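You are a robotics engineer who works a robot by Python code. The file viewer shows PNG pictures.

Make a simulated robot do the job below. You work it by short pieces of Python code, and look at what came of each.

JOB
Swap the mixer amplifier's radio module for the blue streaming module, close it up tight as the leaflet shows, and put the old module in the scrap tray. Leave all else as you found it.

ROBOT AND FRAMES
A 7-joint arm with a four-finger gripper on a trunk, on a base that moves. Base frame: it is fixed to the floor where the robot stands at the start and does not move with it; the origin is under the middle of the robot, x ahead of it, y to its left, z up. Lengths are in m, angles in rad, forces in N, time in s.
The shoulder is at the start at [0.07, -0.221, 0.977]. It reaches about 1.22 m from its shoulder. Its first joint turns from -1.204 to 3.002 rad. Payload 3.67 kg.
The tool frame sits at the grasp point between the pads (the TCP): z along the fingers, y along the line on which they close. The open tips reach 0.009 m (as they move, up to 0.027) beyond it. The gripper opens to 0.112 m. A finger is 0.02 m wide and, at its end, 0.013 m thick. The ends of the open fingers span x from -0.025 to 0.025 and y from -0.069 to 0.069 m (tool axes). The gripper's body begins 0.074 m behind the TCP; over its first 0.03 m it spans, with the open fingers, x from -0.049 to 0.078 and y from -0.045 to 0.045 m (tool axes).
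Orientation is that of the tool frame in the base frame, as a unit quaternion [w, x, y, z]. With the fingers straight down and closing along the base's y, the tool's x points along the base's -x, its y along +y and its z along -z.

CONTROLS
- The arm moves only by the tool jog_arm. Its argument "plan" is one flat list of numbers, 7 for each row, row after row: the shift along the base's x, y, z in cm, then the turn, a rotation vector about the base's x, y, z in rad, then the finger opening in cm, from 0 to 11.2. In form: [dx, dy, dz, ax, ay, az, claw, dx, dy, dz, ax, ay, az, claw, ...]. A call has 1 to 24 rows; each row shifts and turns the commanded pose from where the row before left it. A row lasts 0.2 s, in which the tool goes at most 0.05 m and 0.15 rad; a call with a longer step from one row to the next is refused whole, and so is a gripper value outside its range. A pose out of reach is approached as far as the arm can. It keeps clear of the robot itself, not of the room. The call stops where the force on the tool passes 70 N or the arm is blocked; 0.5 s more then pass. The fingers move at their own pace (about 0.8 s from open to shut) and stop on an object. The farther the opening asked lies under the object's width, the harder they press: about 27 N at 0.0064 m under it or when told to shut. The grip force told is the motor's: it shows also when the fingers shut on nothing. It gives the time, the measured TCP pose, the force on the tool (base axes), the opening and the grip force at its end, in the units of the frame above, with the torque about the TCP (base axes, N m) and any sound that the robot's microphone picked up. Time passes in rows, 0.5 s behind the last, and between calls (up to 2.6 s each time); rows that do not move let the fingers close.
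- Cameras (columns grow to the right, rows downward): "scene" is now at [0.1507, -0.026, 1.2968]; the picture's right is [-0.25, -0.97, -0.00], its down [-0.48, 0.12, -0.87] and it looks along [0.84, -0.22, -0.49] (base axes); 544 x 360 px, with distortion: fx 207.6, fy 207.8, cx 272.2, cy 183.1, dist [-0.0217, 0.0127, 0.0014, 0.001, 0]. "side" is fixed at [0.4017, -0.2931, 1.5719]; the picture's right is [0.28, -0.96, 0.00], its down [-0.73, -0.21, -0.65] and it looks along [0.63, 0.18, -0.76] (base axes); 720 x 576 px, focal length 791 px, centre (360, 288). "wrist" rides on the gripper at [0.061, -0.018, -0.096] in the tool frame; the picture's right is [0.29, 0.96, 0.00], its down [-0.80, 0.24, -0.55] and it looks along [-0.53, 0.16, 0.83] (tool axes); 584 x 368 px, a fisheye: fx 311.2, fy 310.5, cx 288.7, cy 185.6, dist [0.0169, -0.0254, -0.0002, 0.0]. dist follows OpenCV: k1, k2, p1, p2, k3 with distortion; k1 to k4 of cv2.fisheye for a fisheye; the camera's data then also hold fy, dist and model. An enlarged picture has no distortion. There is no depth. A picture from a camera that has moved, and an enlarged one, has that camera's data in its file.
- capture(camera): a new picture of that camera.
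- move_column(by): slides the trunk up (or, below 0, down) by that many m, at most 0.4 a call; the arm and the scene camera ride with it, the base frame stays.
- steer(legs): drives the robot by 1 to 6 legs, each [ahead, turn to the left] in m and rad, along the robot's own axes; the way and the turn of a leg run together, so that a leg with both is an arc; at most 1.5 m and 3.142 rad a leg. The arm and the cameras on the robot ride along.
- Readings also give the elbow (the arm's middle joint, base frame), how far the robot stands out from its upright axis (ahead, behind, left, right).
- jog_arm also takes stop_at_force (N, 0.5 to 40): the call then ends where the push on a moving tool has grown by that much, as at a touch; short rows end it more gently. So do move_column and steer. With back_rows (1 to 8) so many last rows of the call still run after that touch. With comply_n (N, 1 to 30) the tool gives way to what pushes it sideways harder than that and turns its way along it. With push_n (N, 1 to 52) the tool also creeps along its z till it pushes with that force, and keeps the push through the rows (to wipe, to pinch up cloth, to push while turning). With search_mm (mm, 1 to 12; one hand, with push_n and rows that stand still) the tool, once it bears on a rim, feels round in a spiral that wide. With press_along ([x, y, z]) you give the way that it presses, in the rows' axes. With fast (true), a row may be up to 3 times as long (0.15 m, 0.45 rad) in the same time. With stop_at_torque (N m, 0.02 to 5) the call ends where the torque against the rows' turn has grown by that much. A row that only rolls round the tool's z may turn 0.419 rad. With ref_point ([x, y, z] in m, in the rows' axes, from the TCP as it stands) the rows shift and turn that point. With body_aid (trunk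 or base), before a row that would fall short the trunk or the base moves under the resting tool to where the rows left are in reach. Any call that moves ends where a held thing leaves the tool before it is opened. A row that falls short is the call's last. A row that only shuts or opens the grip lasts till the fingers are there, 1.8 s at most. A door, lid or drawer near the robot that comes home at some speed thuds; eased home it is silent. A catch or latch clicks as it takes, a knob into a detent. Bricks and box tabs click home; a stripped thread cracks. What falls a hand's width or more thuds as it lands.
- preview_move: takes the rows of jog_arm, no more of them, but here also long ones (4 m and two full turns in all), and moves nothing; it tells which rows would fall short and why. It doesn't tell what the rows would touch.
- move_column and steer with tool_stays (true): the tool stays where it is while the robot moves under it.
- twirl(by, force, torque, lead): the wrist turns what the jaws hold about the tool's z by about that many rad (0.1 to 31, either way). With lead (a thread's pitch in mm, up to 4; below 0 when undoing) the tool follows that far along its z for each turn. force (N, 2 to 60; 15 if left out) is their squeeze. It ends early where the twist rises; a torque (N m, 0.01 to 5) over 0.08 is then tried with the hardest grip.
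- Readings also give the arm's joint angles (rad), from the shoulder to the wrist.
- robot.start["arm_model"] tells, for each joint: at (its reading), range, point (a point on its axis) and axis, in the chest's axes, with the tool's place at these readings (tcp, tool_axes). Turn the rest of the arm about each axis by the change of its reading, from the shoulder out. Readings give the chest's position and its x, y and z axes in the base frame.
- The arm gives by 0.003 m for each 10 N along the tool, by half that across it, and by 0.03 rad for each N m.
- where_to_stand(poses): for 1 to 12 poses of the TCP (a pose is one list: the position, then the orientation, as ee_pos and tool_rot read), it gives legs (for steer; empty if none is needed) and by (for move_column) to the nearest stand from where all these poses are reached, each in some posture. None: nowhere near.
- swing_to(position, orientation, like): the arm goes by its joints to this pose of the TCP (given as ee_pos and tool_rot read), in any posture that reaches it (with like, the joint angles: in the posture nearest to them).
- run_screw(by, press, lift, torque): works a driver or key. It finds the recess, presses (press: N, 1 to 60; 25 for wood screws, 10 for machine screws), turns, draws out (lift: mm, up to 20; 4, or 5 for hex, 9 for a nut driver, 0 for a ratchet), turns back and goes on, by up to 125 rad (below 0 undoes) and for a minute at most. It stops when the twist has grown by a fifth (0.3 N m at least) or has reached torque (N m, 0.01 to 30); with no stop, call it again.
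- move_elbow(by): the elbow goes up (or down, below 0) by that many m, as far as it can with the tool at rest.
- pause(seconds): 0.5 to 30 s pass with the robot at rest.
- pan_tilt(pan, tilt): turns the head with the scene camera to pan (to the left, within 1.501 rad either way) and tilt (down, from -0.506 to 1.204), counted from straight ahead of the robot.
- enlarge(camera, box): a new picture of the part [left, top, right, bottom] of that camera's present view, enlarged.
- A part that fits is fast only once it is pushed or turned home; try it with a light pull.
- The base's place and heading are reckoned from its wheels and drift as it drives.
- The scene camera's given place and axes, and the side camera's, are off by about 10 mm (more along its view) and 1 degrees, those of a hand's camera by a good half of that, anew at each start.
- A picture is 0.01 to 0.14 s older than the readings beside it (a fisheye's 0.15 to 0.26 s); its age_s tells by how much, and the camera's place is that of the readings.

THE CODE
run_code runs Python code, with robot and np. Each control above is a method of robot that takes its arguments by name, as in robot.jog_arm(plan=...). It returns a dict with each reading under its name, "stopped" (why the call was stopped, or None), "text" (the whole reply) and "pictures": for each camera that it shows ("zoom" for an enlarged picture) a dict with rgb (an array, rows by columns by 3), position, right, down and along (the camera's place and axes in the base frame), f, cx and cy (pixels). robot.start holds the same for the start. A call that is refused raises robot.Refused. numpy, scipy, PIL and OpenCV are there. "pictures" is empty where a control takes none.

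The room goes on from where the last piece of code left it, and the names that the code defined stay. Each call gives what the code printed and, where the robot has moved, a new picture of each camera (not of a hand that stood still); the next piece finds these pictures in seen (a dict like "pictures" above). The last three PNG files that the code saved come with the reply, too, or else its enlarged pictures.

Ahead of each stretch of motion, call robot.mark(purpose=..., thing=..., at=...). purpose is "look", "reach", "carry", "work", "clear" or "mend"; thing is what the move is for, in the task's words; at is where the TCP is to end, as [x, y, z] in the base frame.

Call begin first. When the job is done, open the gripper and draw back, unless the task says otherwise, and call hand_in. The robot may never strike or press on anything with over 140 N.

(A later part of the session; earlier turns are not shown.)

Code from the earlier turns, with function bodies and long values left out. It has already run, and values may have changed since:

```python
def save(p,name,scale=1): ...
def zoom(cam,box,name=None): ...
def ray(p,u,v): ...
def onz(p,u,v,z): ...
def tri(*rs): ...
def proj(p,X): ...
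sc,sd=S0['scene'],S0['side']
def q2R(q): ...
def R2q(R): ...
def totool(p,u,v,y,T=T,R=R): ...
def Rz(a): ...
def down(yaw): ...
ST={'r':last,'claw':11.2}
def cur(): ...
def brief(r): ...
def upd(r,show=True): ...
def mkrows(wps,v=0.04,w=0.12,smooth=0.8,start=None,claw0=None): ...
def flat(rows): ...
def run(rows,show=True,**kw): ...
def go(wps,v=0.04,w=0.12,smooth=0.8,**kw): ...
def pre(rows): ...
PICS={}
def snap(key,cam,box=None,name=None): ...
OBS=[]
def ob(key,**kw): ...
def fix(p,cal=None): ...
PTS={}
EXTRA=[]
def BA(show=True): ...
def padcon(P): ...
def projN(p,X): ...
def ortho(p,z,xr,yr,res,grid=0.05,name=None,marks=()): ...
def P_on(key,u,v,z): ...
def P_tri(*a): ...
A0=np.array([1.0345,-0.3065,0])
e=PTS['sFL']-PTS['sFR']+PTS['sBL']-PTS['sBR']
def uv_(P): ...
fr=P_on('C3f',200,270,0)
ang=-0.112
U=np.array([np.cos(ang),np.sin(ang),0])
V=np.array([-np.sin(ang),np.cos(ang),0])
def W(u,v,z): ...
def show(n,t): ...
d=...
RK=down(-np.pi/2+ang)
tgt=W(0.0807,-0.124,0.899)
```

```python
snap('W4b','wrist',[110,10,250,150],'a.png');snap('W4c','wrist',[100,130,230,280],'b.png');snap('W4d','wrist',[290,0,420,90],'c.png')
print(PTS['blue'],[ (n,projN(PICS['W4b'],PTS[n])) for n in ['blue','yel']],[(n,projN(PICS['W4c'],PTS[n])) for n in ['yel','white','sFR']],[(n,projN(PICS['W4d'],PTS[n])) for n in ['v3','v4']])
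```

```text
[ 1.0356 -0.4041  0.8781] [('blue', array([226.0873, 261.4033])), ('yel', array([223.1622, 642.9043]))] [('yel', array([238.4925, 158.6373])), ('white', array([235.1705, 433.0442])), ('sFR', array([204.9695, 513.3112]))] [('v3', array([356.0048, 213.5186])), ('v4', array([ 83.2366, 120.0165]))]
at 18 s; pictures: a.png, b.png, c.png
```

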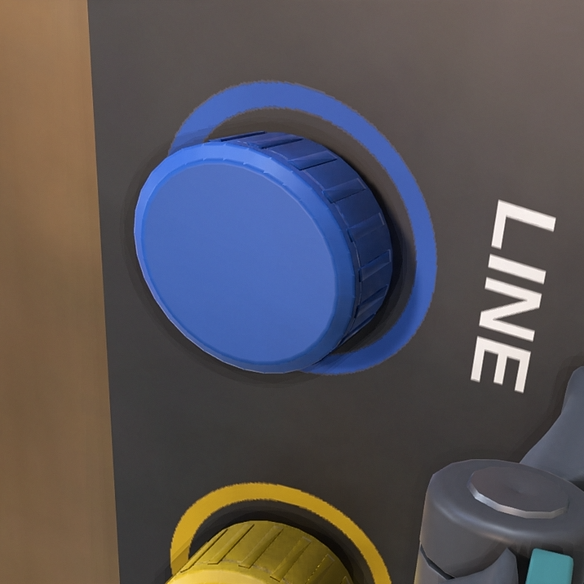

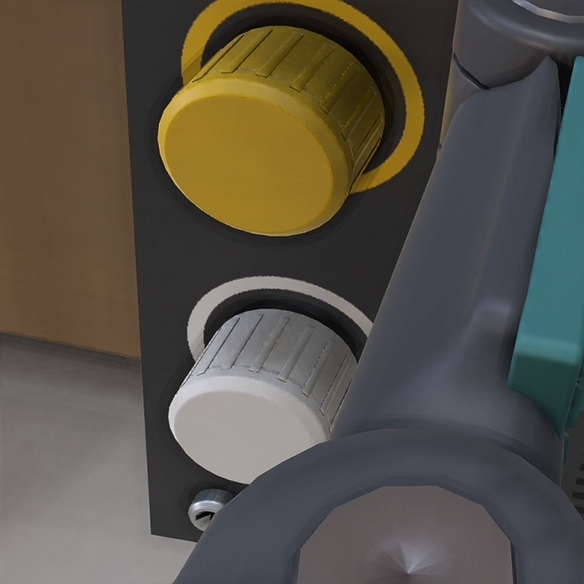

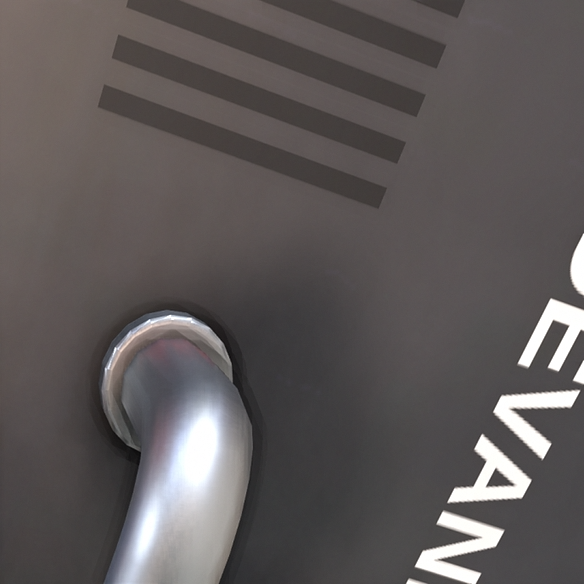

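```python
ob('W4b',blue=(238,262));ob('W4c',yel=(248,163),white=(245,437),sFR=(210,516));ob('W4d',v3=(380,208),v4=(98,106))
ob('S4g',t_g1=(545,224),t_g2=(644,248),t_g3=(517,299),t_g4=(611,324));ob('C4g',t_g1=(280,133),t_g2=(331,126),t_g3=(271,181),t_g4=(320,174))
import io,contextlib
def BAq(keep=None):
    b=io.StringIO()
    with contextlib.redirect_stdout(b): BA()
    for l in b.getvalue().split('\n'):
        if l[:3] not in ('t_A','t_B','t_C','t_D','t_E','t_F') : print(l)
BAq()
print({n:uv_(PTS[n]) for n in ['sFL','sBL','sFR','sBR','red','blue','yel','white']})
print(ST['r']['chest position'],ST['r']['robot x, y, heading'],uv_(cur()[0]))
```

```text
cost 35.15819673798456 436
wrist [-0.0033 -0.0029  0.0029 -0.0043  0.0006 -0.0028] +- [0.0025 0.0024 0.0024 0.0004 0.0007 0.0013]
scene [-0.0065 -0.0206 -0.0028 -0.0021  0.0059  0.0007] +- [0.0033 0.0038 0.0031 0.0033 0.0031 0.0033]
side [ 0.0071  0.0041  0.0027 -0.0064  0.0065 -0.0193] +- [0.0026 0.0022 0.0028 0.002  0.0027 0.0029]
blue [ 1.0368 -0.4029  0.8803] [0.0006 0.0006 0.0016]
dBL [ 1.1821 -0.2521  0.8266] [0.0018 0.0008 0.0027]
fuse [ 1.0563 -0.2642  0.8428] [0.001  0.0007 0.0021]
lBL [ 1.1747 -0.3078  0.8597] [0.001  0.0007 0.0018]
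lBR [ 1.1449 -0.5788  0.8597] [0.0013 0.0014 0.0017]
lFL [ 1.0231 -0.2915  0.8597] [0.0009 0.0006 0.0018]
lFR [ 0.9948 -0.5626  0.8597] [0.0008 0.0012 0.0017]
red [ 1.0425 -0.3508  0.8804] [0.0007 0.0005 0.0016]
sBL [ 1.1601 -0.319   0.8635] [0.0009 0.0007 0.0017]
sBR [ 1.1327 -0.5637  0.8635] [0.0012 0.0013 0.0017]
sFL [ 1.0352 -0.3055  0.8635] [0.0007 0.0006 0.0017]
sFR [ 1.0085 -0.5501  0.8635] [0.0008 0.001  0.0017]
t_g1 [ 0.0192 -0.0431 -0.1282] [0.0004 0.0024 0.0023]
t_g2 [-0.0192 -0.0431 -0.1283] [0.0004 0.0024 0.0023]
t_g3 [ 0.0191 -0.0441 -0.0866] [0.0004 0.0023 0.0023]
t_g4 [-0.0192 -0.0442 -0.0866] [0.0004 0.0023 0.0023]
v1 [ 1.1016 -0.3139  0.8597] [0.0008 0.0006 0.0017]
v2 [ 1.1312 -0.3169  0.8597] [0.0009 0.0007 0.0017]
v3 [ 1.1252 -0.3751  0.8597] [0.0007 0.0006 0.0017]
v4 [ 1.0948 -0.3718  0.8598] [0.0006 0.0006 0.0017]
white [ 1.0257 -0.5075  0.8804] [0.0007 0.0008 0.0016]
yel [ 1.0313 -0.455   0.8804] [0.0006 0.0006 0.0016]

{'sFL': array([0.0006, 0.001 , 0.8635]), 'sBL': array([0.1262, 0.0016, 0.8635]), 'sFR': array([ 0.0014, -0.245 ,  0.8635]), 'sBR': array([ 0.1263, -0.2446,  0.8635]), 'red': array([ 0.0129, -0.0431,  0.8804]), 'blue': array([ 0.0131, -0.0955,  0.8803]), 'yel': array([ 0.0134, -0.148 ,  0.8804]), 'white': array([ 0.0137, -0.2007,  0.8804])}
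[0.381, -0.0001, 1.226] [0.3802, 0.0, -0.006] [ 0.0798 -0.1238  0.8974]
at 18 s; pictures: none, as the robot has not moved
```

```python
AMP0={n:PTS[n].copy() for n in PTS if not n.startswith('t_')}
def rowd(d=(0,0,0),rv=(0,0,0),claw=None): return [d[0]*100,d[1]*100,d[2]*100,rv[0],rv[1],rv[2],ST['claw'] if claw is None else claw]
robot.mark(purpose='work',thing='mixer amplifier: slide it clear of the wall',at=list(W(0.0815,-0.062,0.899)))
run([rowd(U*0.0015,claw=2.0),rowd(claw=0)])
r=run([rowd(V*0.005+[0,0,0.001]),rowd(V*0.007+[0,0,0.001])]+[rowd(V*0.01)]*4+[rowd(V*0.006),rowd(V*0.004)],stop_at_force=30)
```

```text
clock=18.7 | ee_pos=[1.099, -0.4369, 0.8988] | tool_rot=[0.0, 0.746, 0.666, 0.002] | wrist_force=[-9.1, 1.7, 1.1] | torque=[0.09, 0.0, 0.08] | opening=0.0088 | grasp_force=26.8 | joint angles=[2.255, 0.15, -0.288, 1.761, 0.274, -0.506, 1.14] | elbow=[0.8679, -0.3101, 1.5237] | stopped=None
   >> ["joints allow a turn about the tool's z of: [2.443, -5.236]"]
clock=21.7 | ee_pos=[1.1095, -0.3801, 0.8979] | tool_rot=[0.0, 0.745, 0.667, 0.001] | wrist_force=[-0.5, -12.7, -5.9] | torque=[0.25, -0.02, 0.14] | opening=0.0091 | grasp_force=26.9 | joint angles=[2.257, 0.073, -0.243, 1.784, 0.3, -0.496, 1.199] | elbow=[0.873, -0.2697, 1.5269] | stopped=None
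   >> ["joints allow a turn about the tool's z of: [2.443, -5.411]"]
at 22 s; pictures: scene, wrist, side
```

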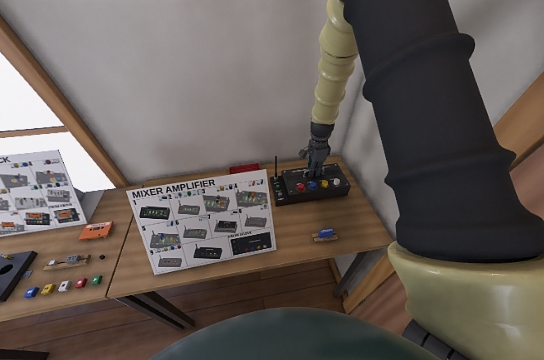

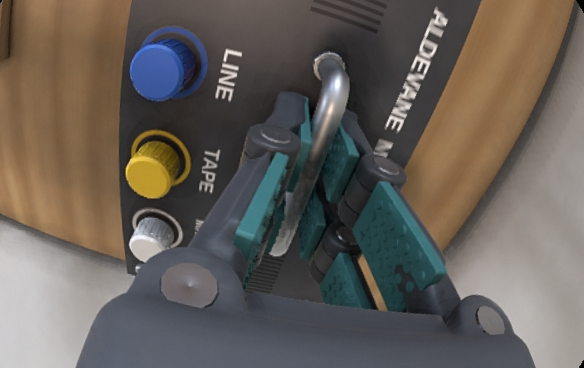

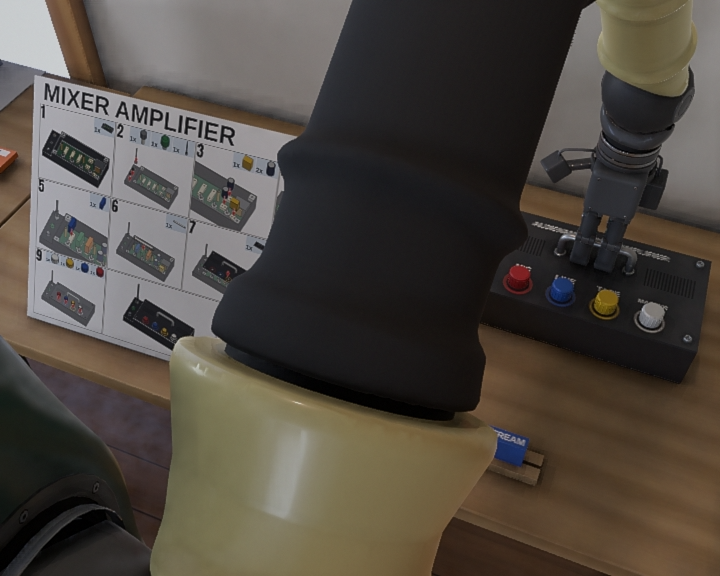

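```python
p,_=cur()
tgt=W(0.015,0.012,0.935)
robot.mark(purpose='reach',thing='red knob',at=list(tgt))
rows=[rowd(claw=4.0)]+mkrows([(p+[0,0,0.045],RK,4.0),(W(0.04,-0.01,0.95),RK,4.0),(tgt,RK,4.0)],v=0.03,smooth=0.5,claw0=4.0)
run(rows)
snap('W5','wrist');snap('W5a','wrist',[230,0,420,190],'a.png');snap('W5b','wrist',[230,150,380,300],'b.png');snap('S5','side',[480,200,720,392],'c.png');snap('C5','scene',[268,150,358,215]);0
```

```text
clock=25.8 | ee_pos=[1.0521, -0.2944, 0.938] | tool_rot=[0.0, 0.746, 0.665, 0.0] | wrist_force=[1.0, 1.3, 0.3] | torque=[0.02, 0.01, -0.02] | opening=0.0395 | grasp_force=0.2 | joint angles=[2.388, -0.042, -0.176, 1.983, 0.36, -0.442, 1.253] | elbow=[0.8307, -0.205, 1.5833] | stopped=None
   >> ["joints allow a turn about the tool's z of: [1.396, -5.585]"]
at 26 s; pictures: scene, wrist, side, a.png, b.png, c.png
```

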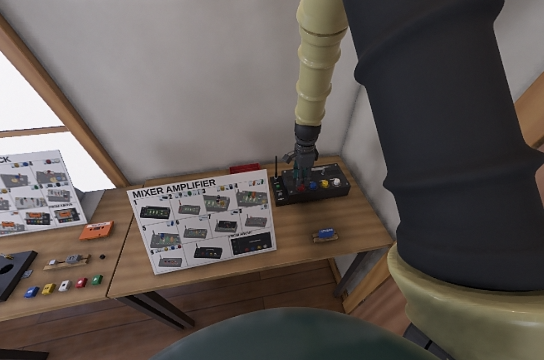

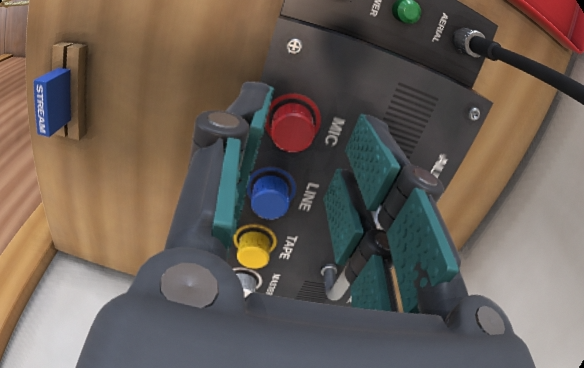

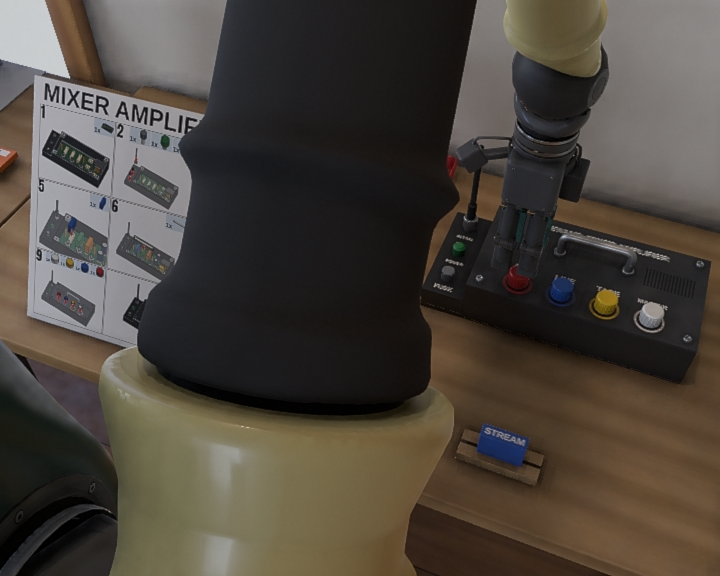

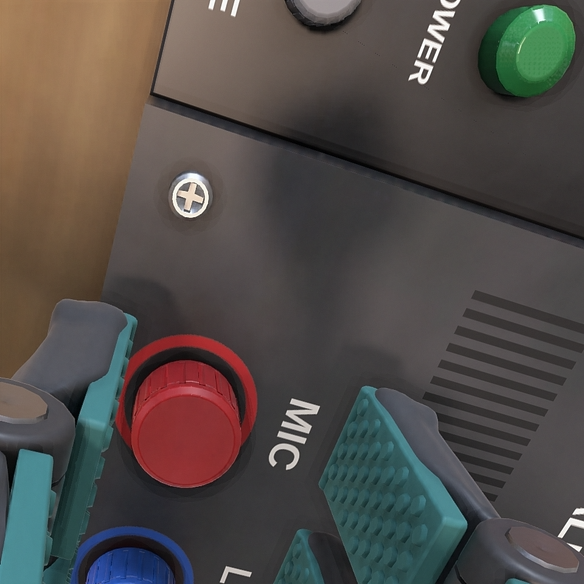

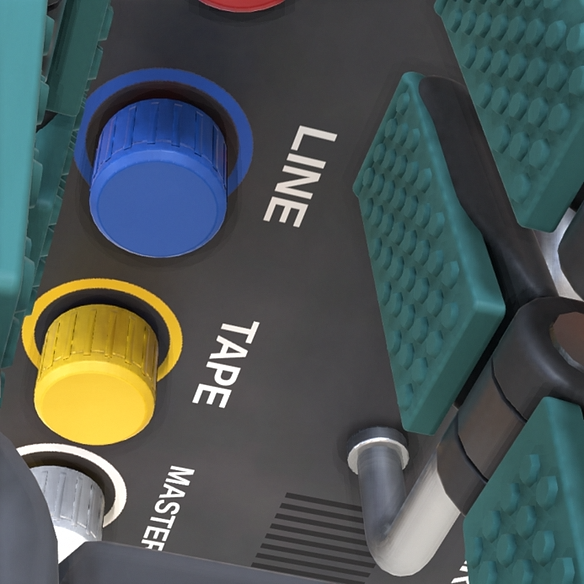

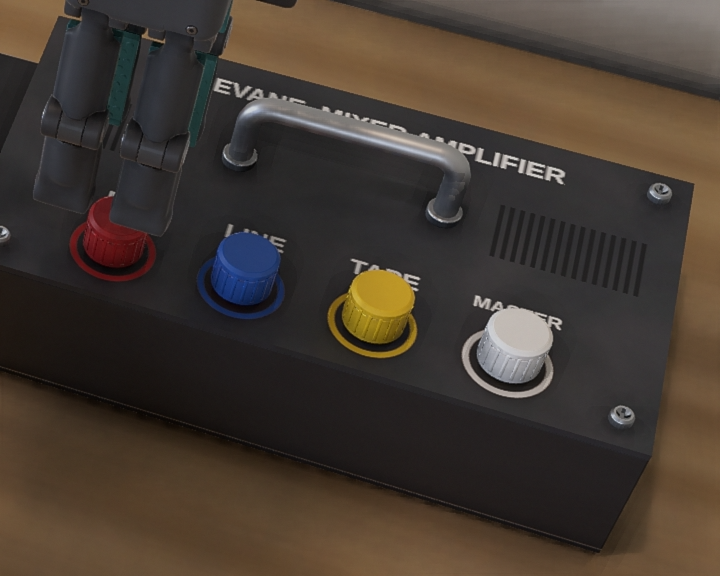

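```python
ob('W5a',sFL_b=(189,196),red_b=(186,441),v1_b=(476,290))
ob('W5b',blue_b=(158,207),yel_b=(94,404))
ob('S5',blue_b=(248,253),yel_b=(382,292),white_b=(520,332),sFR_b=(623,412),sBR_b=(660,190),lFR_b=(652,456),lBR_b=(694,184))
def fit2d(A,B):
    a=A[:,:2]-A[:,:2].mean(0);b=B[:,:2]-B[:,:2].mean(0)
    th=np.arctan2((a[:,0]*b[:,1]-a[:,1]*b[:,0]).sum(),(a*b).sum())
    t=B.mean(0)-Rz(th)@A.mean(0);t[2]=0
    return th,t
def rigid(suf):
    def f(P):
        ns=[n for n in P if n.endswith(suf)]
        A=np.array([P[n[:-len(suf)]] for n in ns]);B=np.array([P[n] for n in ns])
        th,t=fit2d(A,B)
        return ((A@Rz(th).T+t-B)/0.0001).ravel()
    return f
EXTRA[:]=[padcon,rigid('_b')]
for k,n,uv in OBS:
    if n.endswith('_b'): PTS[n]=PTS[n[:-2]]+0.055*V
BAq()
ns=[n for n in PTS if n.endswith('_b')]
th,t=fit2d(np.array([PTS[n[:-2]] for n in ns]),np.array([PTS[n] for n in ns]));print(th,t)
AMP={n:Rz(th)@PTS[n]+t for n in AMP0}
print({n:uv_(AMP[n]) for n in ['sFL','sBL','sFR','sBR','red','blue','yel','white']})
```

```text
cost 50.10366867197675 526
wrist [-0.0057 -0.0033  0.0037 -0.0044  0.0002 -0.004 ] +- [0.0023 0.0024 0.0024 0.0004 0.0007 0.0013]
scene [-0.0056 -0.0201 -0.0022 -0.0017  0.0056  0.0028] +- [0.0032 0.0035 0.0031 0.0031 0.003  0.0033]
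side [ 0.0073  0.0051  0.0054 -0.0065  0.0051 -0.017 ] +- [0.0024 0.0021 0.0025 0.0019 0.0025 0.0027]
blue [ 1.0364 -0.4026  0.8819] [0.0006 0.0005 0.0015]
blue_b [ 1.0444 -0.3513  0.8819] [0.0006 0.0006 0.0015]
dBL [ 1.1811 -0.2528  0.8288] [0.0018 0.0008 0.0025]
fuse [ 1.0559 -0.2646  0.845 ] [0.0009 0.0006 0.002 ]
lBL [ 1.1736 -0.3082  0.8617] [0.0009 0.0007 0.0016]
lBR [ 1.1439 -0.5779  0.8618] [0.0012 0.0011 0.0016]
lBR_b [ 1.1528 -0.526   0.8618] [0.0012 0.001  0.0016]
lFL [ 1.0227 -0.2917  0.8618] [0.0009 0.0006 0.0016]
lFR [ 0.9942 -0.5614  0.8617] [0.0009 0.001  0.0016]
lFR_b [ 1.003  -0.5103  0.8617] [0.0009 0.0009 0.0016]
red [ 1.0422 -0.351   0.8819] [0.0006 0.0005 0.0015]
red_b [ 1.0499 -0.2997  0.8819] [0.0006 0.0006 0.0015]
sBL [ 1.1592 -0.3193  0.8655] [0.0009 0.0007 0.0016]
sBR [ 1.1321 -0.563   0.8656] [0.0011 0.0011 0.0016]
sBR_b [ 1.1409 -0.5112  0.8656] [0.0011 0.0009 0.0016]
sFL [ 1.0349 -0.3057  0.8655] [0.0006 0.0005 0.0016]
sFL_b [ 1.0424 -0.2545  0.8655] [0.0007 0.0006 0.0016]
sFR [ 1.008  -0.5491  0.8656] [0.0008 0.0009 0.0016]
sFR_b [ 1.0168 -0.498   0.8656] [0.0008 0.0009 0.0016]
t_g1 [ 0.0191 -0.0432 -0.1288] [0.0004 0.0024 0.0022]
t_g2 [-0.0192 -0.0432 -0.1288] [0.0004 0.0024 0.0022]
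t_g3 [ 0.0191 -0.0442 -0.0873] [0.0004 0.0023 0.0022]
t_g4 [-0.0191 -0.0442 -0.0873] [0.0004 0.0023 0.0022]
v1 [ 1.1007 -0.3142  0.8618] [0.0007 0.0006 0.0016]
v1_b [ 1.1082 -0.2626  0.8618] [0.0008 0.0006 0.0016]
v2 [ 1.1303 -0.3172  0.8617] [0.0008 0.0006 0.0016]
v3 [ 1.1242 -0.3751  0.8617] [0.0007 0.0006 0.0016]
v4 [ 1.0941 -0.3717  0.8618] [0.0006 0.0005 0.0016]
white [ 1.025  -0.5069  0.8818] [0.0007 0.0007 0.0015]
white_b [ 1.0335 -0.4556  0.8818] [0.0007 0.0007 0.0015]
yel [ 1.0307 -0.4545  0.8819] [0.0006 0.0006 0.0015]
yel_b [ 1.0389 -0.4032  0.8818] [0.0006 0.0006 0.0015]

0.005267101289107077 [0.0058 0.0458 0.    ]
{'sFL': array([0.002 , 0.0526, 0.8655]), 'sBL': array([0.127 , 0.0537, 0.8655]), 'sFR': array([ 0.0038, -0.1922,  0.8656]), 'sBR': array([ 0.1286, -0.1915,  0.8656]), 'red': array([0.0145, 0.0085, 0.8819]), 'blue': array([ 0.0148, -0.0434,  0.8819]), 'yel': array([ 0.0152, -0.0956,  0.8819]), 'white': array([ 0.0157, -0.1483,  0.8818])}
at 26 s; pictures: none, as the robot has not moved
```

```python
RK=down(-np.pi/2+ang+0.005)
tgt=AMP['red'].copy();tgt[2]=0.895
robot.mark(purpose='reach',thing='red knob',at=list(tgt))
go([(tgt+[0,0,0.015],RK,3.6),(tgt,RK,3.6)],v=0.02,smooth=0.4)
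snap('W6a','wrist',[230,60,400,230],'a.png');snap('S6','side',[470,220,570,300],'b.png')
print(tgt-cur()[0])
```

```text
clock=27.2 | ee_pos=[1.049, -0.2994, 0.8961] | tool_rot=[0.0, 0.747, 0.665, -0.002] | wrist_force=[-0.5, 0.4, 0.0] | torque=[0.05, 0.02, 0.0] | opening=0.0357 | grasp_force=0.0 | joint angles=[2.314, -0.019, -0.168, 1.972, 0.368, -0.375, 1.239] | elbow=[0.8543, -0.217, 1.551] | stopped=None
   >> ["joints allow a turn about the tool's z of: [1.92, -5.585]"]
[ 0.0009 -0.0002 -0.0011]
at 27 s; pictures: scene, wrist, side, a.png, b.png
```

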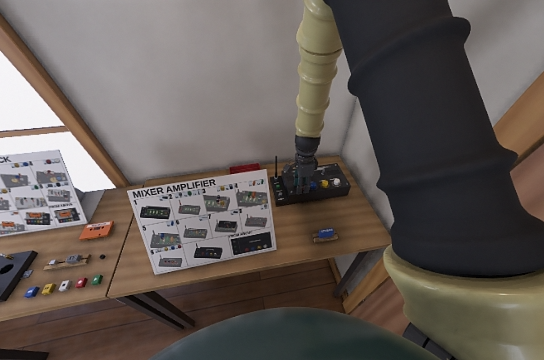

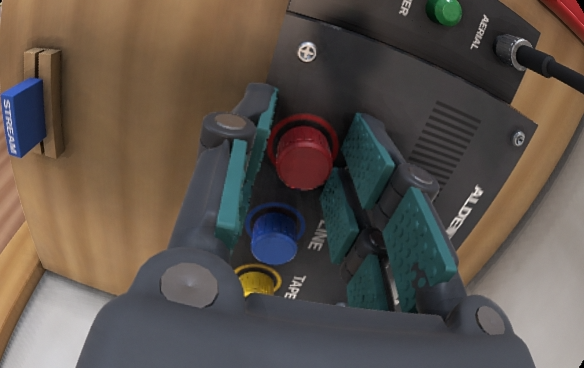

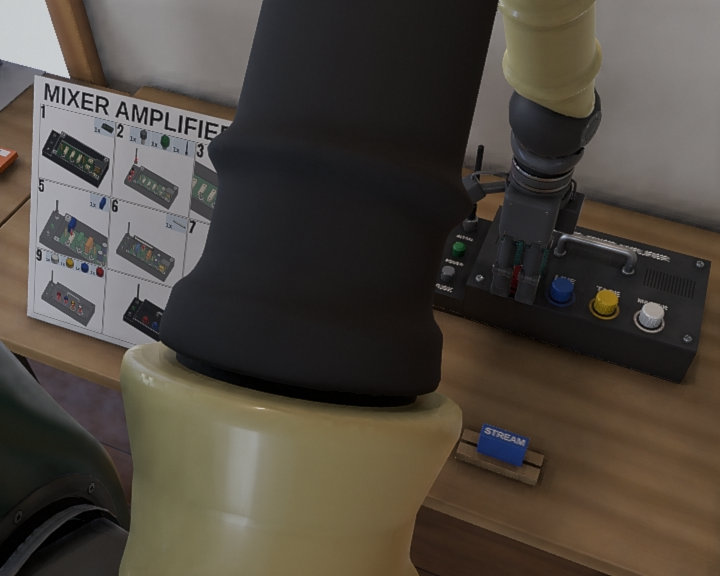

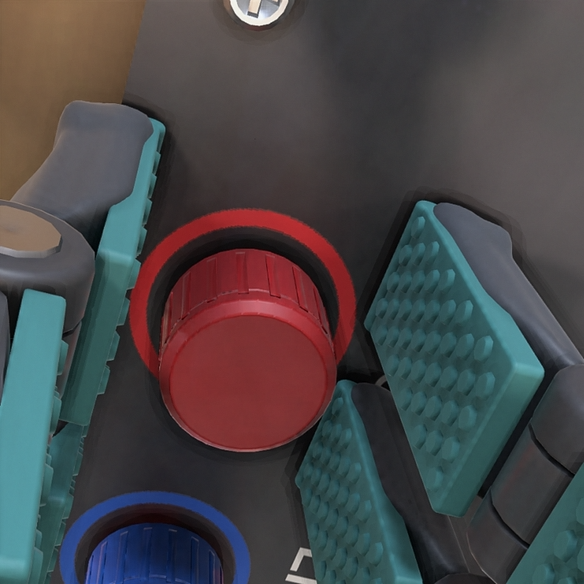

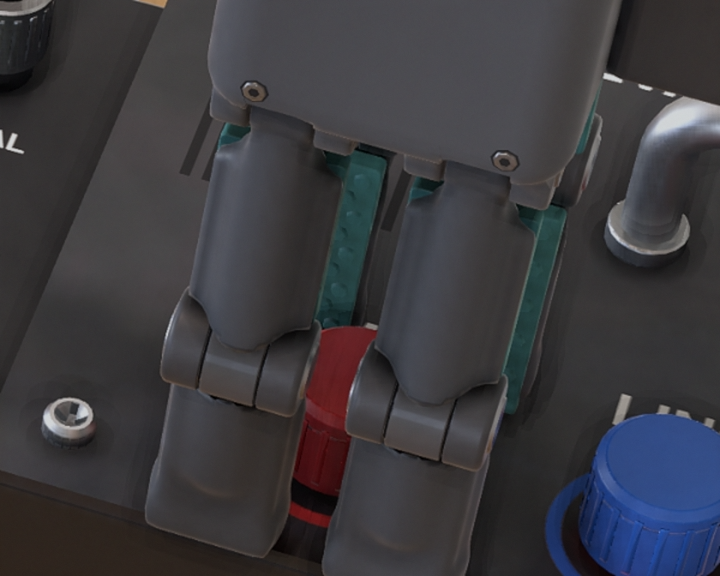

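```python
X=P_on('W6a',248,381,0.8819);T,R=cur();print(X,R.T@(X-T))
d=X-T;d[2]=-0.001
robot.mark(purpose='work',thing='red knob: pull off',at=[X[0],X[1],0.93])
run([rowd(d,claw=3.0),rowd(claw=0)])
KP={'red':cur()[0]}
r=run([rowd([0,0,0.003]),rowd([0,0,0.004]),rowd([0,0,0.005]),rowd([0,0,0.008]),rowd([0,0,0.01]),rowd([0,0,0.005])],stop_at_force=30)
snap('W7a','wrist',[230,60,400,230],'a.png');snap('S7','side',[470,220,570,300],'b.png');0
```

```text
[ 1.0494 -0.2996  0.8819] [-0.0001  0.0005  0.0142]
clock=28.0 | ee_pos=[1.0496, -0.2995, 0.8943] | tool_rot=[0.001, 0.744, 0.668, -0.001] | wrist_force=[2.2, -0.5, 2.4] | torque=[0.01, -0.03, 0.01] | opening=0.0217 | grasp_force=26.7 | joint angles=[2.313, -0.017, -0.166, 1.97, 0.365, -0.374, 1.234] | elbow=[0.8571, -0.217, 1.5492] | stopped=None
   >> ["joints allow a turn about the tool's z of: [1.92, -5.585]"]
clock=29.9 | ee_pos=[1.0482, -0.2987, 0.9292] | tool_rot=[0.001, 0.744, 0.668, -0.002] | wrist_force=[1.4, 0.3, 0.2] | torque=[0.03, -0.03, 0.0] | opening=0.0217 | grasp_force=26.8 | joint angles=[2.372, -0.035, -0.18, 1.983, 0.361, -0.426, 1.239] | elbow=[0.8393, -0.211, 1.5719] | stopped=None
   >> ["joints allow a turn about the tool's z of: [1.571, -5.585]", 'heard: pop']
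at 30 s; pictures: scene, wrist, side, a.png, b.png
```

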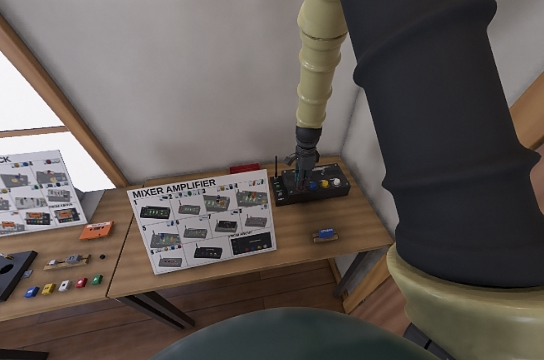

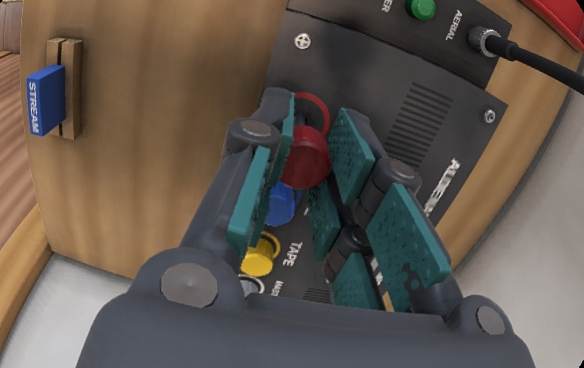

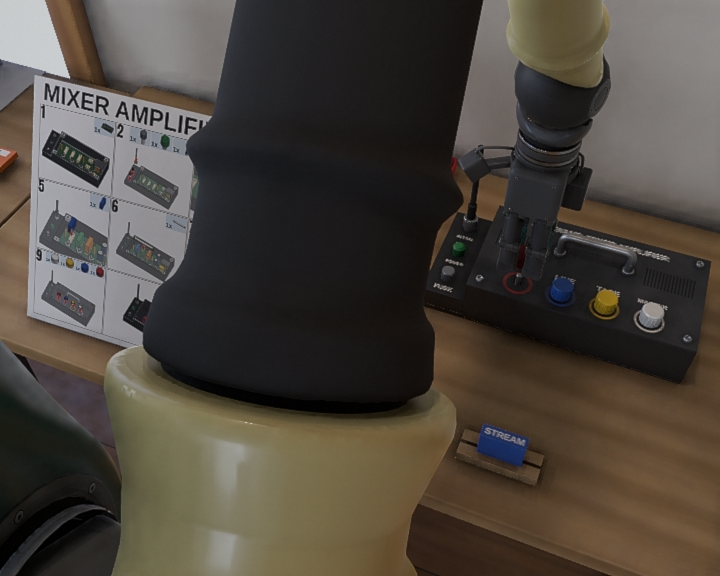

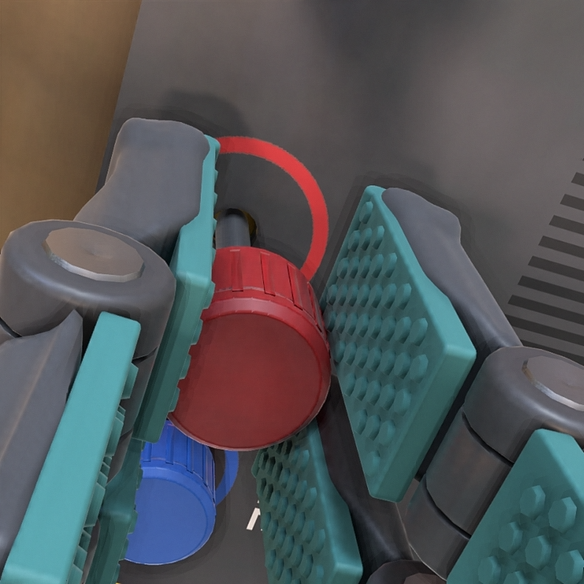

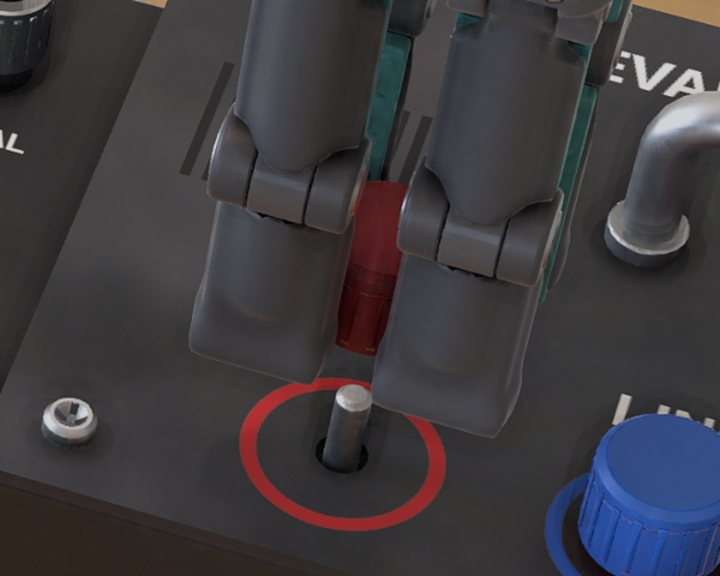

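```python
PARK={n:W(-0.07,v,0) for n,v in zip(['red','blue','yel','white'],[0.055,0.011,-0.033,-0.077])}
def at(P,z): return np.array([P[0],P[1],z])
n='red'
robot.mark(purpose='carry',thing='red knob',at=list(at(PARK[n],0.827)))
go([(at(PARK[n],0.925),RK,0),(at(PARK[n],0.838),RK,0)],v=0.035,smooth=0.5)
r=run([rowd([0,0,-0.003])]*7,stop_at_force=3)
```

```text
clock=31.9 | ee_pos=[0.971, -0.2438, 0.8382] | tool_rot=[0.0, 0.745, 0.667, 0.001] | wrist_force=[-0.5, -0.2, -0.5] | torque=[-0.02, -0.01, -0.04] | opening=0.0217 | grasp_force=26.7 | joint angles=[2.265, -0.019, -0.058, 2.136, 0.431, -0.143, 1.229] | elbow=[0.8716, -0.2136, 1.5323] | stopped=None
   >> ["joints allow a turn about the tool's z of: [2.443, -5.76]"]
clock=33.6 | ee_pos=[0.9717, -0.2425, 0.8278] | tool_rot=[0.0, 0.745, 0.667, 0.0] | wrist_force=[0.5, -0.2, 2.0] | torque=[-0.07, 0.05, 0.04] | opening=0.0217 | grasp_force=26.4 | joint angles=[2.241, -0.014, -0.054, 2.124, 0.433, -0.129, 1.225] | elbow=[0.8797, -0.2175, 1.5224] | stopped=stopped in row 6: the force on the tool changed by as much as was asked; the commanded pose now lies on the row's line, as far along as the tool got
   >> ["joints allow a turn about the tool's z of: [2.443, -5.934]", "stopped in row 6: the force on the tool changed by as much as was asked; the commanded pose now lies on the row's line, as far along as the tool got"]
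at 34 s; pictures: scene, wrist, side
```

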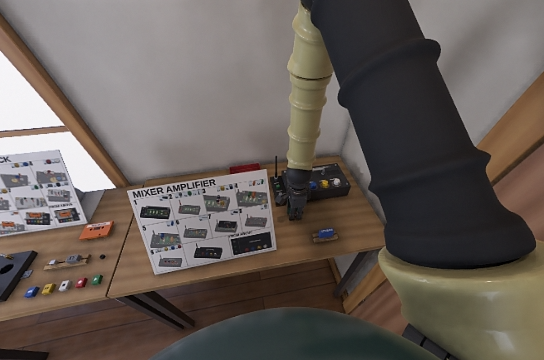

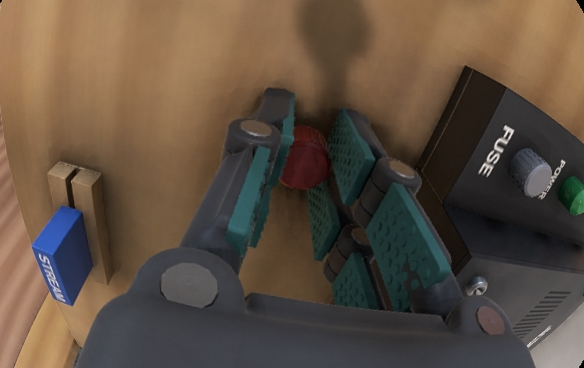

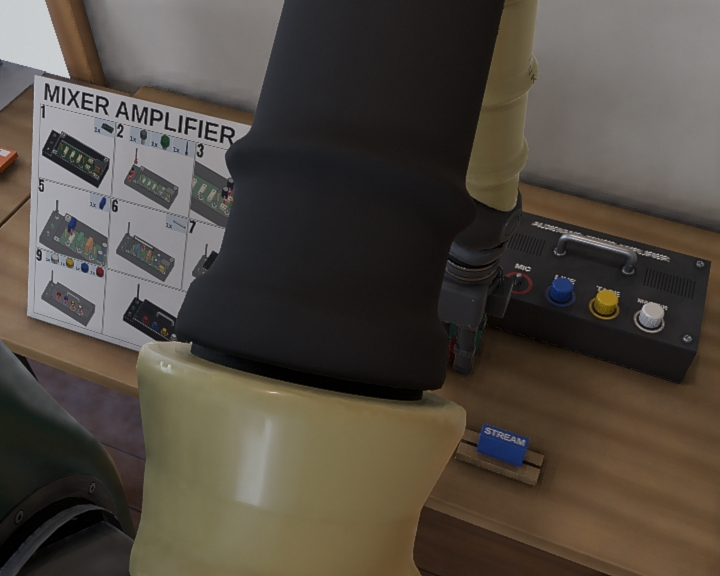

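```python
KD={'red':cur()[0]}
NAME={'red':'red knob','blue':'blue knob','yel':'yellow knob','white':'white knob'}
def knob_off(n):
    p,_=cur();tgt=at(AMP[n],0.895)
    robot.mark(purpose='reach',thing=NAME[n],at=list(tgt))
    rows=[rowd(claw=3.6)]+mkrows([(at(p,0.93),RK,3.6),(at(tgt,0.932),RK,3.6),(at(tgt,0.90),RK,3.6)],v=0.035,smooth=0.45,claw0=3.6)
    run(rows)
    p=snap('K'+n,'wrist',[230,60,400,230],n+'.png')
    return tgt
def knob_pull(n):
    tgt=at(AMP[n],0.8945);d=tgt-cur()[0]
    robot.mark(purpose='work',thing=NAME[n]+': pull off',at=list(at(tgt,0.93)))
    r=run([rowd(d,claw=3.6),rowd(claw=0)]);KP[n]=cur()[0]
    assert 0.019<r['opening']<0.025
    r=run([rowd([0,0,0.003]),rowd([0,0,0.004]),rowd([0,0,0.005]),rowd([0,0,0.008]),rowd([0,0,0.008])],stop_at_force=30)
    assert not r['stopped'] and 0.019<r['opening']<0.025
    robot.mark(purpose='carry',thing=NAME[n],at=list(at(PARK[n],0.828)))
    p,_=cur()
    go([(at(p,0.932),RK,0),(at(PARK[n],0.928),RK,0),(at(PARK[n],0.835),RK,0)],v=0.035,smooth=0.45)
    r=run([rowd([0,0,-0.003])]*5,stop_at_force=3);KD[n]=cur()[0]
knob_off('blue')
print(projN(PICS['Kblue'],AMP['blue']))
```

```text
clock=36.3 | ee_pos=[1.0437, -0.3515, 0.901] | tool_rot=[-0.001, 0.744, 0.668, 0.0] | wrist_force=[-0.5, 1.1, 0.0] | torque=[0.01, 0.0, -0.01] | opening=0.0358 | grasp_force=0.1 | joint angles=[2.32, 0.049, -0.227, 1.962, 0.363, -0.389, 1.148] | elbow=[0.856, -0.2567, 1.5524] | stopped=None
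   >> ["joints allow a turn about the tool's z of: [2.443, -5.411]"]
[232.4589 347.698 ]
at 36 s; pictures: scene, wrist, side, blue.png
```

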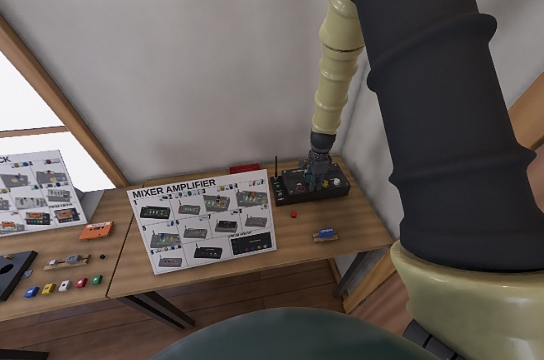

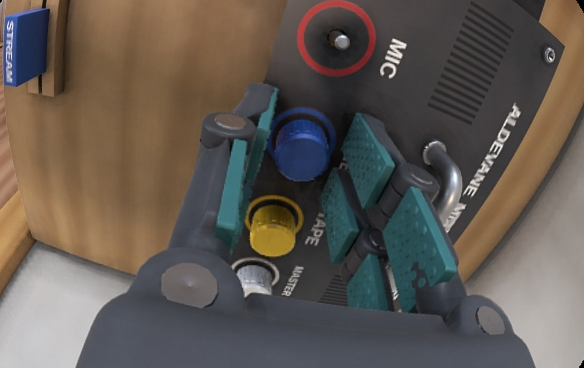

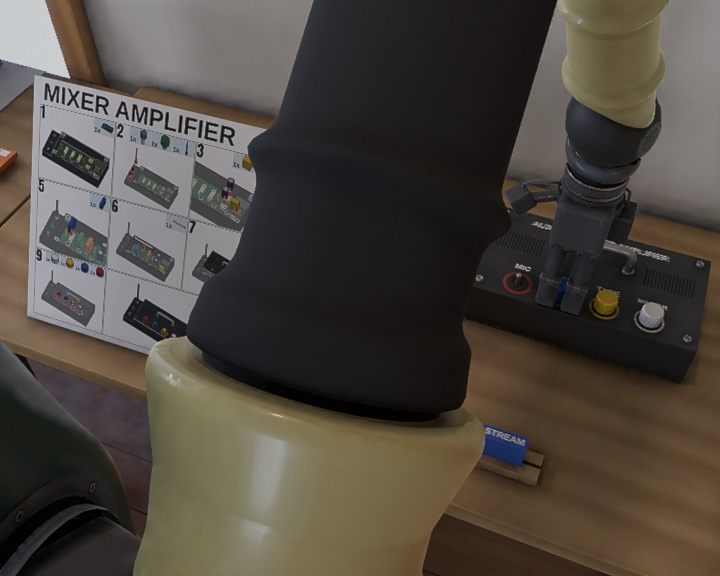

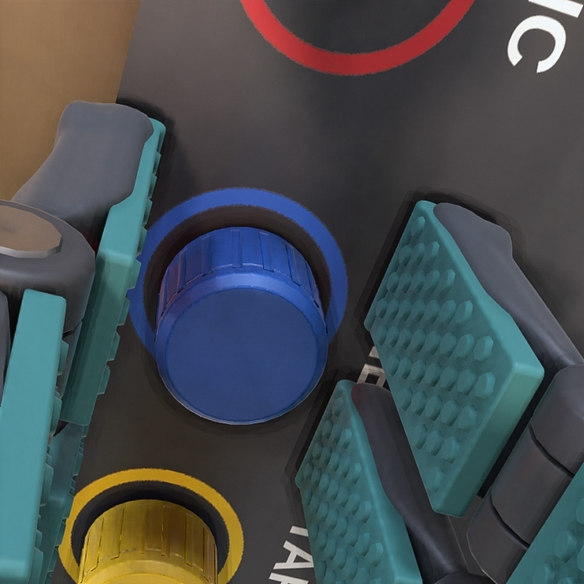

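```python
print(P_on('Kblue',241,352,0.8819)-AMP['blue'])
for n in ['blue','yel','white']: AMP[n]=AMP[n]+U*0.0006
knob_pull('blue')
knob_off('yel');knob_pull('yel')
knob_off('white');knob_pull('white')
print(KP,KD)
```

```text
[ 0.0013 -0.0004  0.    ]
clock=37.0 | ee_pos=[1.0431, -0.3509, 0.8955] | tool_rot=[-0.002, 0.745, 0.667, 0.0] | wrist_force=[-2.5, 1.2, 5.8] | torque=[0.06, 0.08, 0.02] | opening=0.0217 | grasp_force=26.8 | joint angles=[2.309, 0.051, -0.225, 1.958, 0.365, -0.386, 1.147] | elbow=[0.8567, -0.256, 1.5494] | stopped=None
   >> ["joints allow a turn about the tool's z of: [2.443, -5.411]"]
clock=38.7 | ee_pos=[1.0456, -0.3516, 0.9208] | tool_rot=[-0.001, 0.745, 0.667, 0.001] | wrist_force=[1.2, 0.1, 0.4] | torque=[-0.01, -0.03, 0.0] | opening=0.0217 | grasp_force=26.7 | joint angles=[2.354, 0.035, -0.236, 1.969, 0.363, -0.421, 1.15] | elbow=[0.8414, -0.2493, 1.565] | stopped=None
   >> ["joints allow a turn about the tool's z of: [2.443, -5.411]", 'heard: pop']
clock=40.6 | ee_pos=[0.9659, -0.2878, 0.8348] | tool_rot=[0.001, 0.742, 0.671, -0.004] | wrist_force=[-0.6, 0.0, -0.6] | torque=[-0.03, 0.0, -0.03] | opening=0.0217 | grasp_force=26.7 | joint angles=[2.257, 0.038, -0.113, 2.133, 0.426, -0.14, 1.143] | elbow=[0.8761, -0.2472, 1.5281] | stopped=None
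   >> ["joints allow a turn about the tool's z of: [2.618, -5.76]"]
clock=41.9 | ee_pos=[0.9658, -0.287, 0.8278] | tool_rot=[0.001, 0.742, 0.671, -0.003] | wrist_force=[-0.2, -0.1, 1.8] | torque=[0.04, -0.04, 0.01] | opening=0.0217 | grasp_force=27.0 | joint angles=[2.243, 0.045, -0.11, 2.129, 0.428, -0.127, 1.141] | elbow=[0.8785, -0.2483, 1.5191] | stopped=stopped in row 4: the force on the tool changed by as much as was asked; the commanded pose now lies on the row's line, as far along as the tool got
   >> ["joints allow a turn about the tool's z of: [2.618, -5.76]", "stopped in row 4: the force on the tool changed by as much as was asked; the commanded pose now lies on the row's line, as far along as the tool got"]
clock=45.0 | ee_pos=[1.0387, -0.4045, 0.9008] | tool_rot=[-0.001, 0.745, 0.667, 0.003] | wrist_force=[0.4, -0.5, -0.5] | torque=[0.03, -0.01, 0.04] | opening=0.0355 | grasp_force=0.0 | joint angles=[2.318, 0.113, -0.286, 1.939, 0.36, -0.403, 1.066] | elbow=[0.8492, -0.2939, 1.5514] | stopped=None
   >> ["joints allow a turn about the tool's z of: [2.618, -5.411]"]
clock=45.9 | ee_pos=[1.0388, -0.4043, 0.8934] | tool_rot=[-0.002, 0.745, 0.667, 0.002] | wrist_force=[-3.5, -1.1, 1.0] | torque=[-0.05, 0.06, 0.0] | opening=0.0221 | grasp_force=27.1 | joint angles=[2.307, 0.115, -0.283, 1.936, 0.361, -0.398, 1.066] | elbow=[0.8541, -0.2914, 1.545] | stopped=None
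   >> ["joints allow a turn about the tool's z of: [2.618, -5.411]", 'heard: pop']
clock=47.5 | ee_pos=[1.0416, -0.4044, 0.922] | tool_rot=[-0.001, 0.745, 0.667, 0.002] | wrist_force=[-0.1, 0.3, 0.0] | torque=[-0.02, -0.04, -0.02] | opening=0.0221 | grasp_force=26.8 | joint angles=[2.349, 0.098, -0.297, 1.944, 0.358, -0.433, 1.072] | elbow=[0.8395, -0.2839, 1.5633] | stopped=None
   >> ["joints allow a turn about the tool's z of: [2.618, -5.411]"]
clock=49.6 | ee_pos=[0.9614, -0.33, 0.8352] | tool_rot=[-0.001, 0.745, 0.667, 0.002] | wrist_force=[-0.7, 0.0, -0.3] | torque=[-0.02, 0.04, 0.01] | opening=0.0221 | grasp_force=26.6 | joint angles=[2.264, 0.113, -0.162, 2.131, 0.426, -0.136, 1.065] | elbow=[0.8656, -0.2872, 1.525] | stopped=None
   >> ["joints allow a turn about the tool's z of: [2.793, -5.585]"]
clock=50.9 | ee_pos=[0.9614, -0.331, 0.8279] | tool_rot=[-0.001, 0.745, 0.667, 0.002] | wrist_force=[0.7, 0.1, 2.2] | torque=[0.0, 0.02, -0.01] | opening=0.0221 | grasp_force=26.9 | joint angles=[2.248, 0.119, -0.159, 2.124, 0.428, -0.127, 1.061] | elbow=[0.8721, -0.2915, 1.5212] | stopped=stopped in row 4: the force on the tool changed by as much as was asked; the commanded pose now lies on the row's line, as far along as the tool got
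   >> ["joints allow a turn about the tool's z of: [2.793, -5.585]", "stopped in row 4: the force on the tool changed by as much as was asked; the commanded pose now lies on the row's line, as far along as the tool got"]
clock=54.2 | ee_pos=[1.0315, -0.4538, 0.9009] | tool_rot=[0.002, 0.742, 0.67, -0.002] | wrist_force=[0.8, 0.6, -0.2] | torque=[0.06, 0.01, 0.0] | opening=0.0361 | grasp_force=0.1 | joint angles=[2.314, 0.161, -0.344, 1.916, 0.354, -0.415, 0.993] | elbow=[0.8477, -0.3157, 1.548] | stopped=None
   >> ["joints allow a turn about the tool's z of: [2.618, -5.236]"]
clock=54.9 | ee_pos=[1.0321, -0.4558, 0.8954] | tool_rot=[0.0, 0.742, 0.671, -0.002] | wrist_force=[-5.1, 1.2, 3.2] | torque=[0.05, 0.11, -0.01] | opening=0.0216 | grasp_force=26.8 | joint angles=[2.3, 0.166, -0.342, 1.906, 0.354, -0.419, 0.991] | elbow=[0.8519, -0.3207, 1.5404] | stopped=None
   >> ["joints allow a turn about the tool's z of: [2.618, -5.236]"]
clock=56.6 | ee_pos=[1.0347, -0.4559, 0.9242] | tool_rot=[0.002, 0.742, 0.67, -0.003] | wrist_force=[0.3, -0.8, 0.0] | torque=[0.01, -0.03, 0.01] | opening=0.0216 | grasp_force=27.3 | joint angles=[2.346, 0.147, -0.36, 1.916, 0.349, -0.454, 0.997] | elbow=[0.8392, -0.3132, 1.5606] | stopped=None
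   >> ["joints allow a turn about the tool's z of: [2.618, -5.236]", 'heard: pop']
clock=58.7 | ee_pos=[0.9568, -0.3749, 0.831] | tool_rot=[-0.001, 0.745, 0.667, 0.002] | wrist_force=[-0.8, -0.1, -0.2] | torque=[0.01, 0.0, 0.01] | opening=0.0216 | grasp_force=26.6 | joint angles=[2.26, 0.178, -0.218, 2.11, 0.421, -0.15, 0.988] | elbow=[0.8642, -0.3234, 1.5209] | stopped=None
   >> ["joints allow a turn about the tool's z of: [2.793, -5.585]"]
clock=59.9 | ee_pos=[0.9568, -0.3761, 0.8274] | tool_rot=[-0.001, 0.745, 0.667, 0.002] | wrist_force=[-0.5, -0.2, 2.8] | torque=[-0.03, 0.02, -0.03] | opening=0.0216 | grasp_force=26.7 | joint angles=[2.251, 0.18, -0.215, 2.105, 0.421, -0.147, 0.986] | elbow=[0.8687, -0.3251, 1.5215] | stopped=stopped in row 4: the force on the tool changed by as much as was asked; the commanded pose now lies on the row's line, as far along as the tool got
   >> ["joints allow a turn about the tool's z of: [2.793, -5.585]", "stopped in row 4: the force on the tool changed by as much as was asked; the commanded pose now lies on the row's line, as far along as the tool got"]
{'red': array([ 1.0496, -0.2995,  0.8943]), 'blue': array([ 1.0431, -0.3509,  0.8955]), 'yel': array([ 1.0388, -0.4043,  0.8934]), 'white': array([ 1.0321, -0.4558,  0.8954])} {'red': array([ 0.9717, -0.2425,  0.8278]), 'blue': array([ 0.9658, -0.287 ,  0.8278]), 'yel': array([ 0.9614, -0.331 ,  0.8279]), 'white': array([ 0.9568, -0.3761,  0.8274])}
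at 60 s; pictures: scene, wrist, side, yel.png, white.png
```

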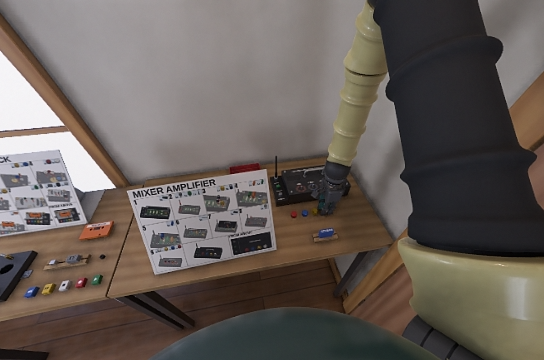

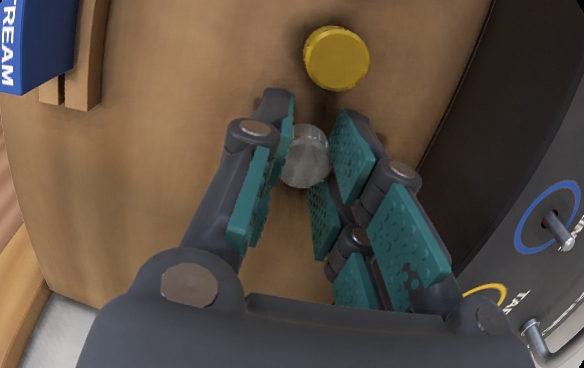

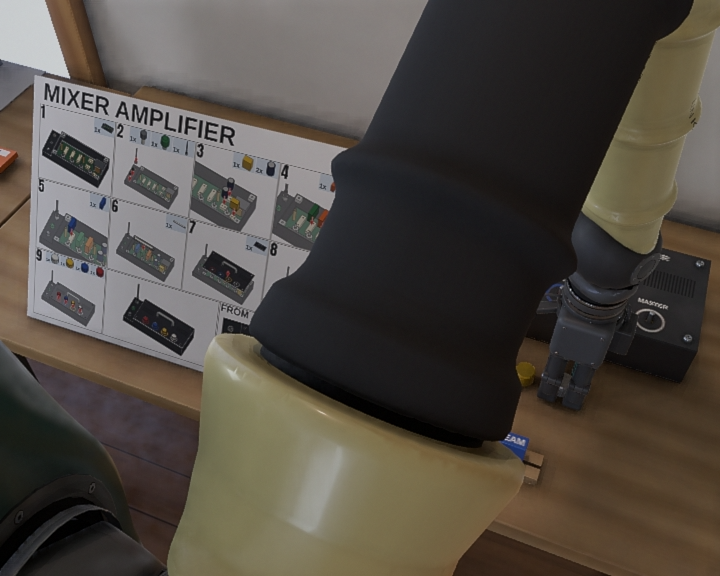

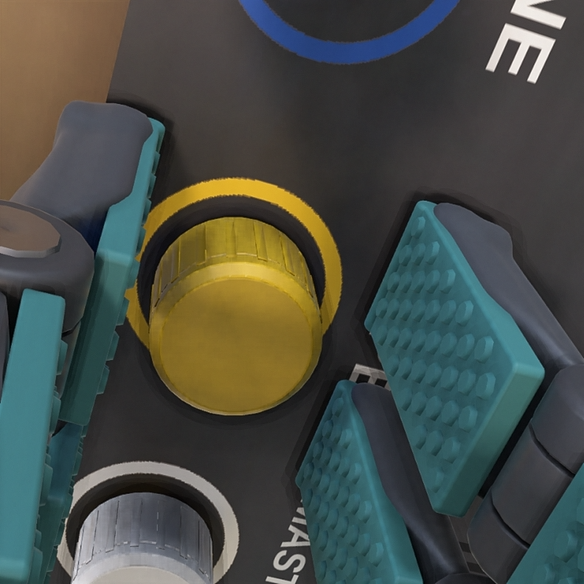

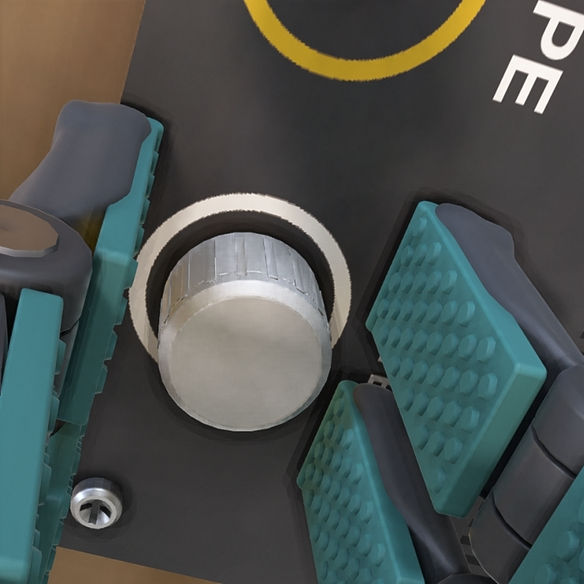

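```python
ZT=0.795
butt=P_on('ZD',501,198,ZT+0.019);tip=P_on('ZD',63,435,ZT+0.002);neck=P_on('ZD',265,326,ZT+0.01)
dd=tip-butt;print(butt,neck,tip,np.linalg.norm(dd));dd[2]=0;dd/=np.linalg.norm(dd)
yawD=np.arctan2(dd[1],dd[0]);RD=down(yawD);print(yawD,RD[:,0])
g=butt+dd*0.033
p,_=cur()
rows=[rowd(claw=3.6)]+mkrows([(at(p,0.93),RK,3.6),(np.array([1.07,-0.33,1.06]),down(-1.55),6.0),(np.array([1.15,-0.1,1.05]),down(-1.15),6.0),(at(g,0.99),RD,6.0),(at(g,0.90),RD,6.0)],v=0.047,smooth=0.8,claw0=3.6)
print(len(rows));pre(rows)
robot.mark(purpose='reach',thing='screwdriver',at=list(at(g,0.822)))
run(rows)
snap('W8','wrist');snap('W8a','wrist',[200,40,420,300],'a.png');snap('C8','scene',[268,150,358,235],'b.png');0
```

```text
[1.1137 0.1576 0.814 ] [1.1944 0.0909 0.805 ] [1.2728 0.0254 0.797 ] 0.20751480919927906
-0.6931118811411014 [-0.7693  0.6389  0.    ]
21
every row is in reach
clock=65.5 | ee_pos=[1.1404, 0.1346, 0.8994] | tool_rot=[0.0, 0.34, 0.94, 0.0] | wrist_force=[0.7, -0.6, 0.1] | torque=[0.01, -0.02, 0.02] | opening=0.0601 | grasp_force=0.1 | joint angles=[2.149, -0.255, 0.435, 1.492, -0.37, -0.686, 1.428] | elbow=[0.8871, -0.0755, 1.4702] | stopped=None
   >> ["joints allow a turn about the tool's z of: [0.698, -4.887]"]
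at 65 s; pictures: scene, wrist, side, a.png, b.png
```

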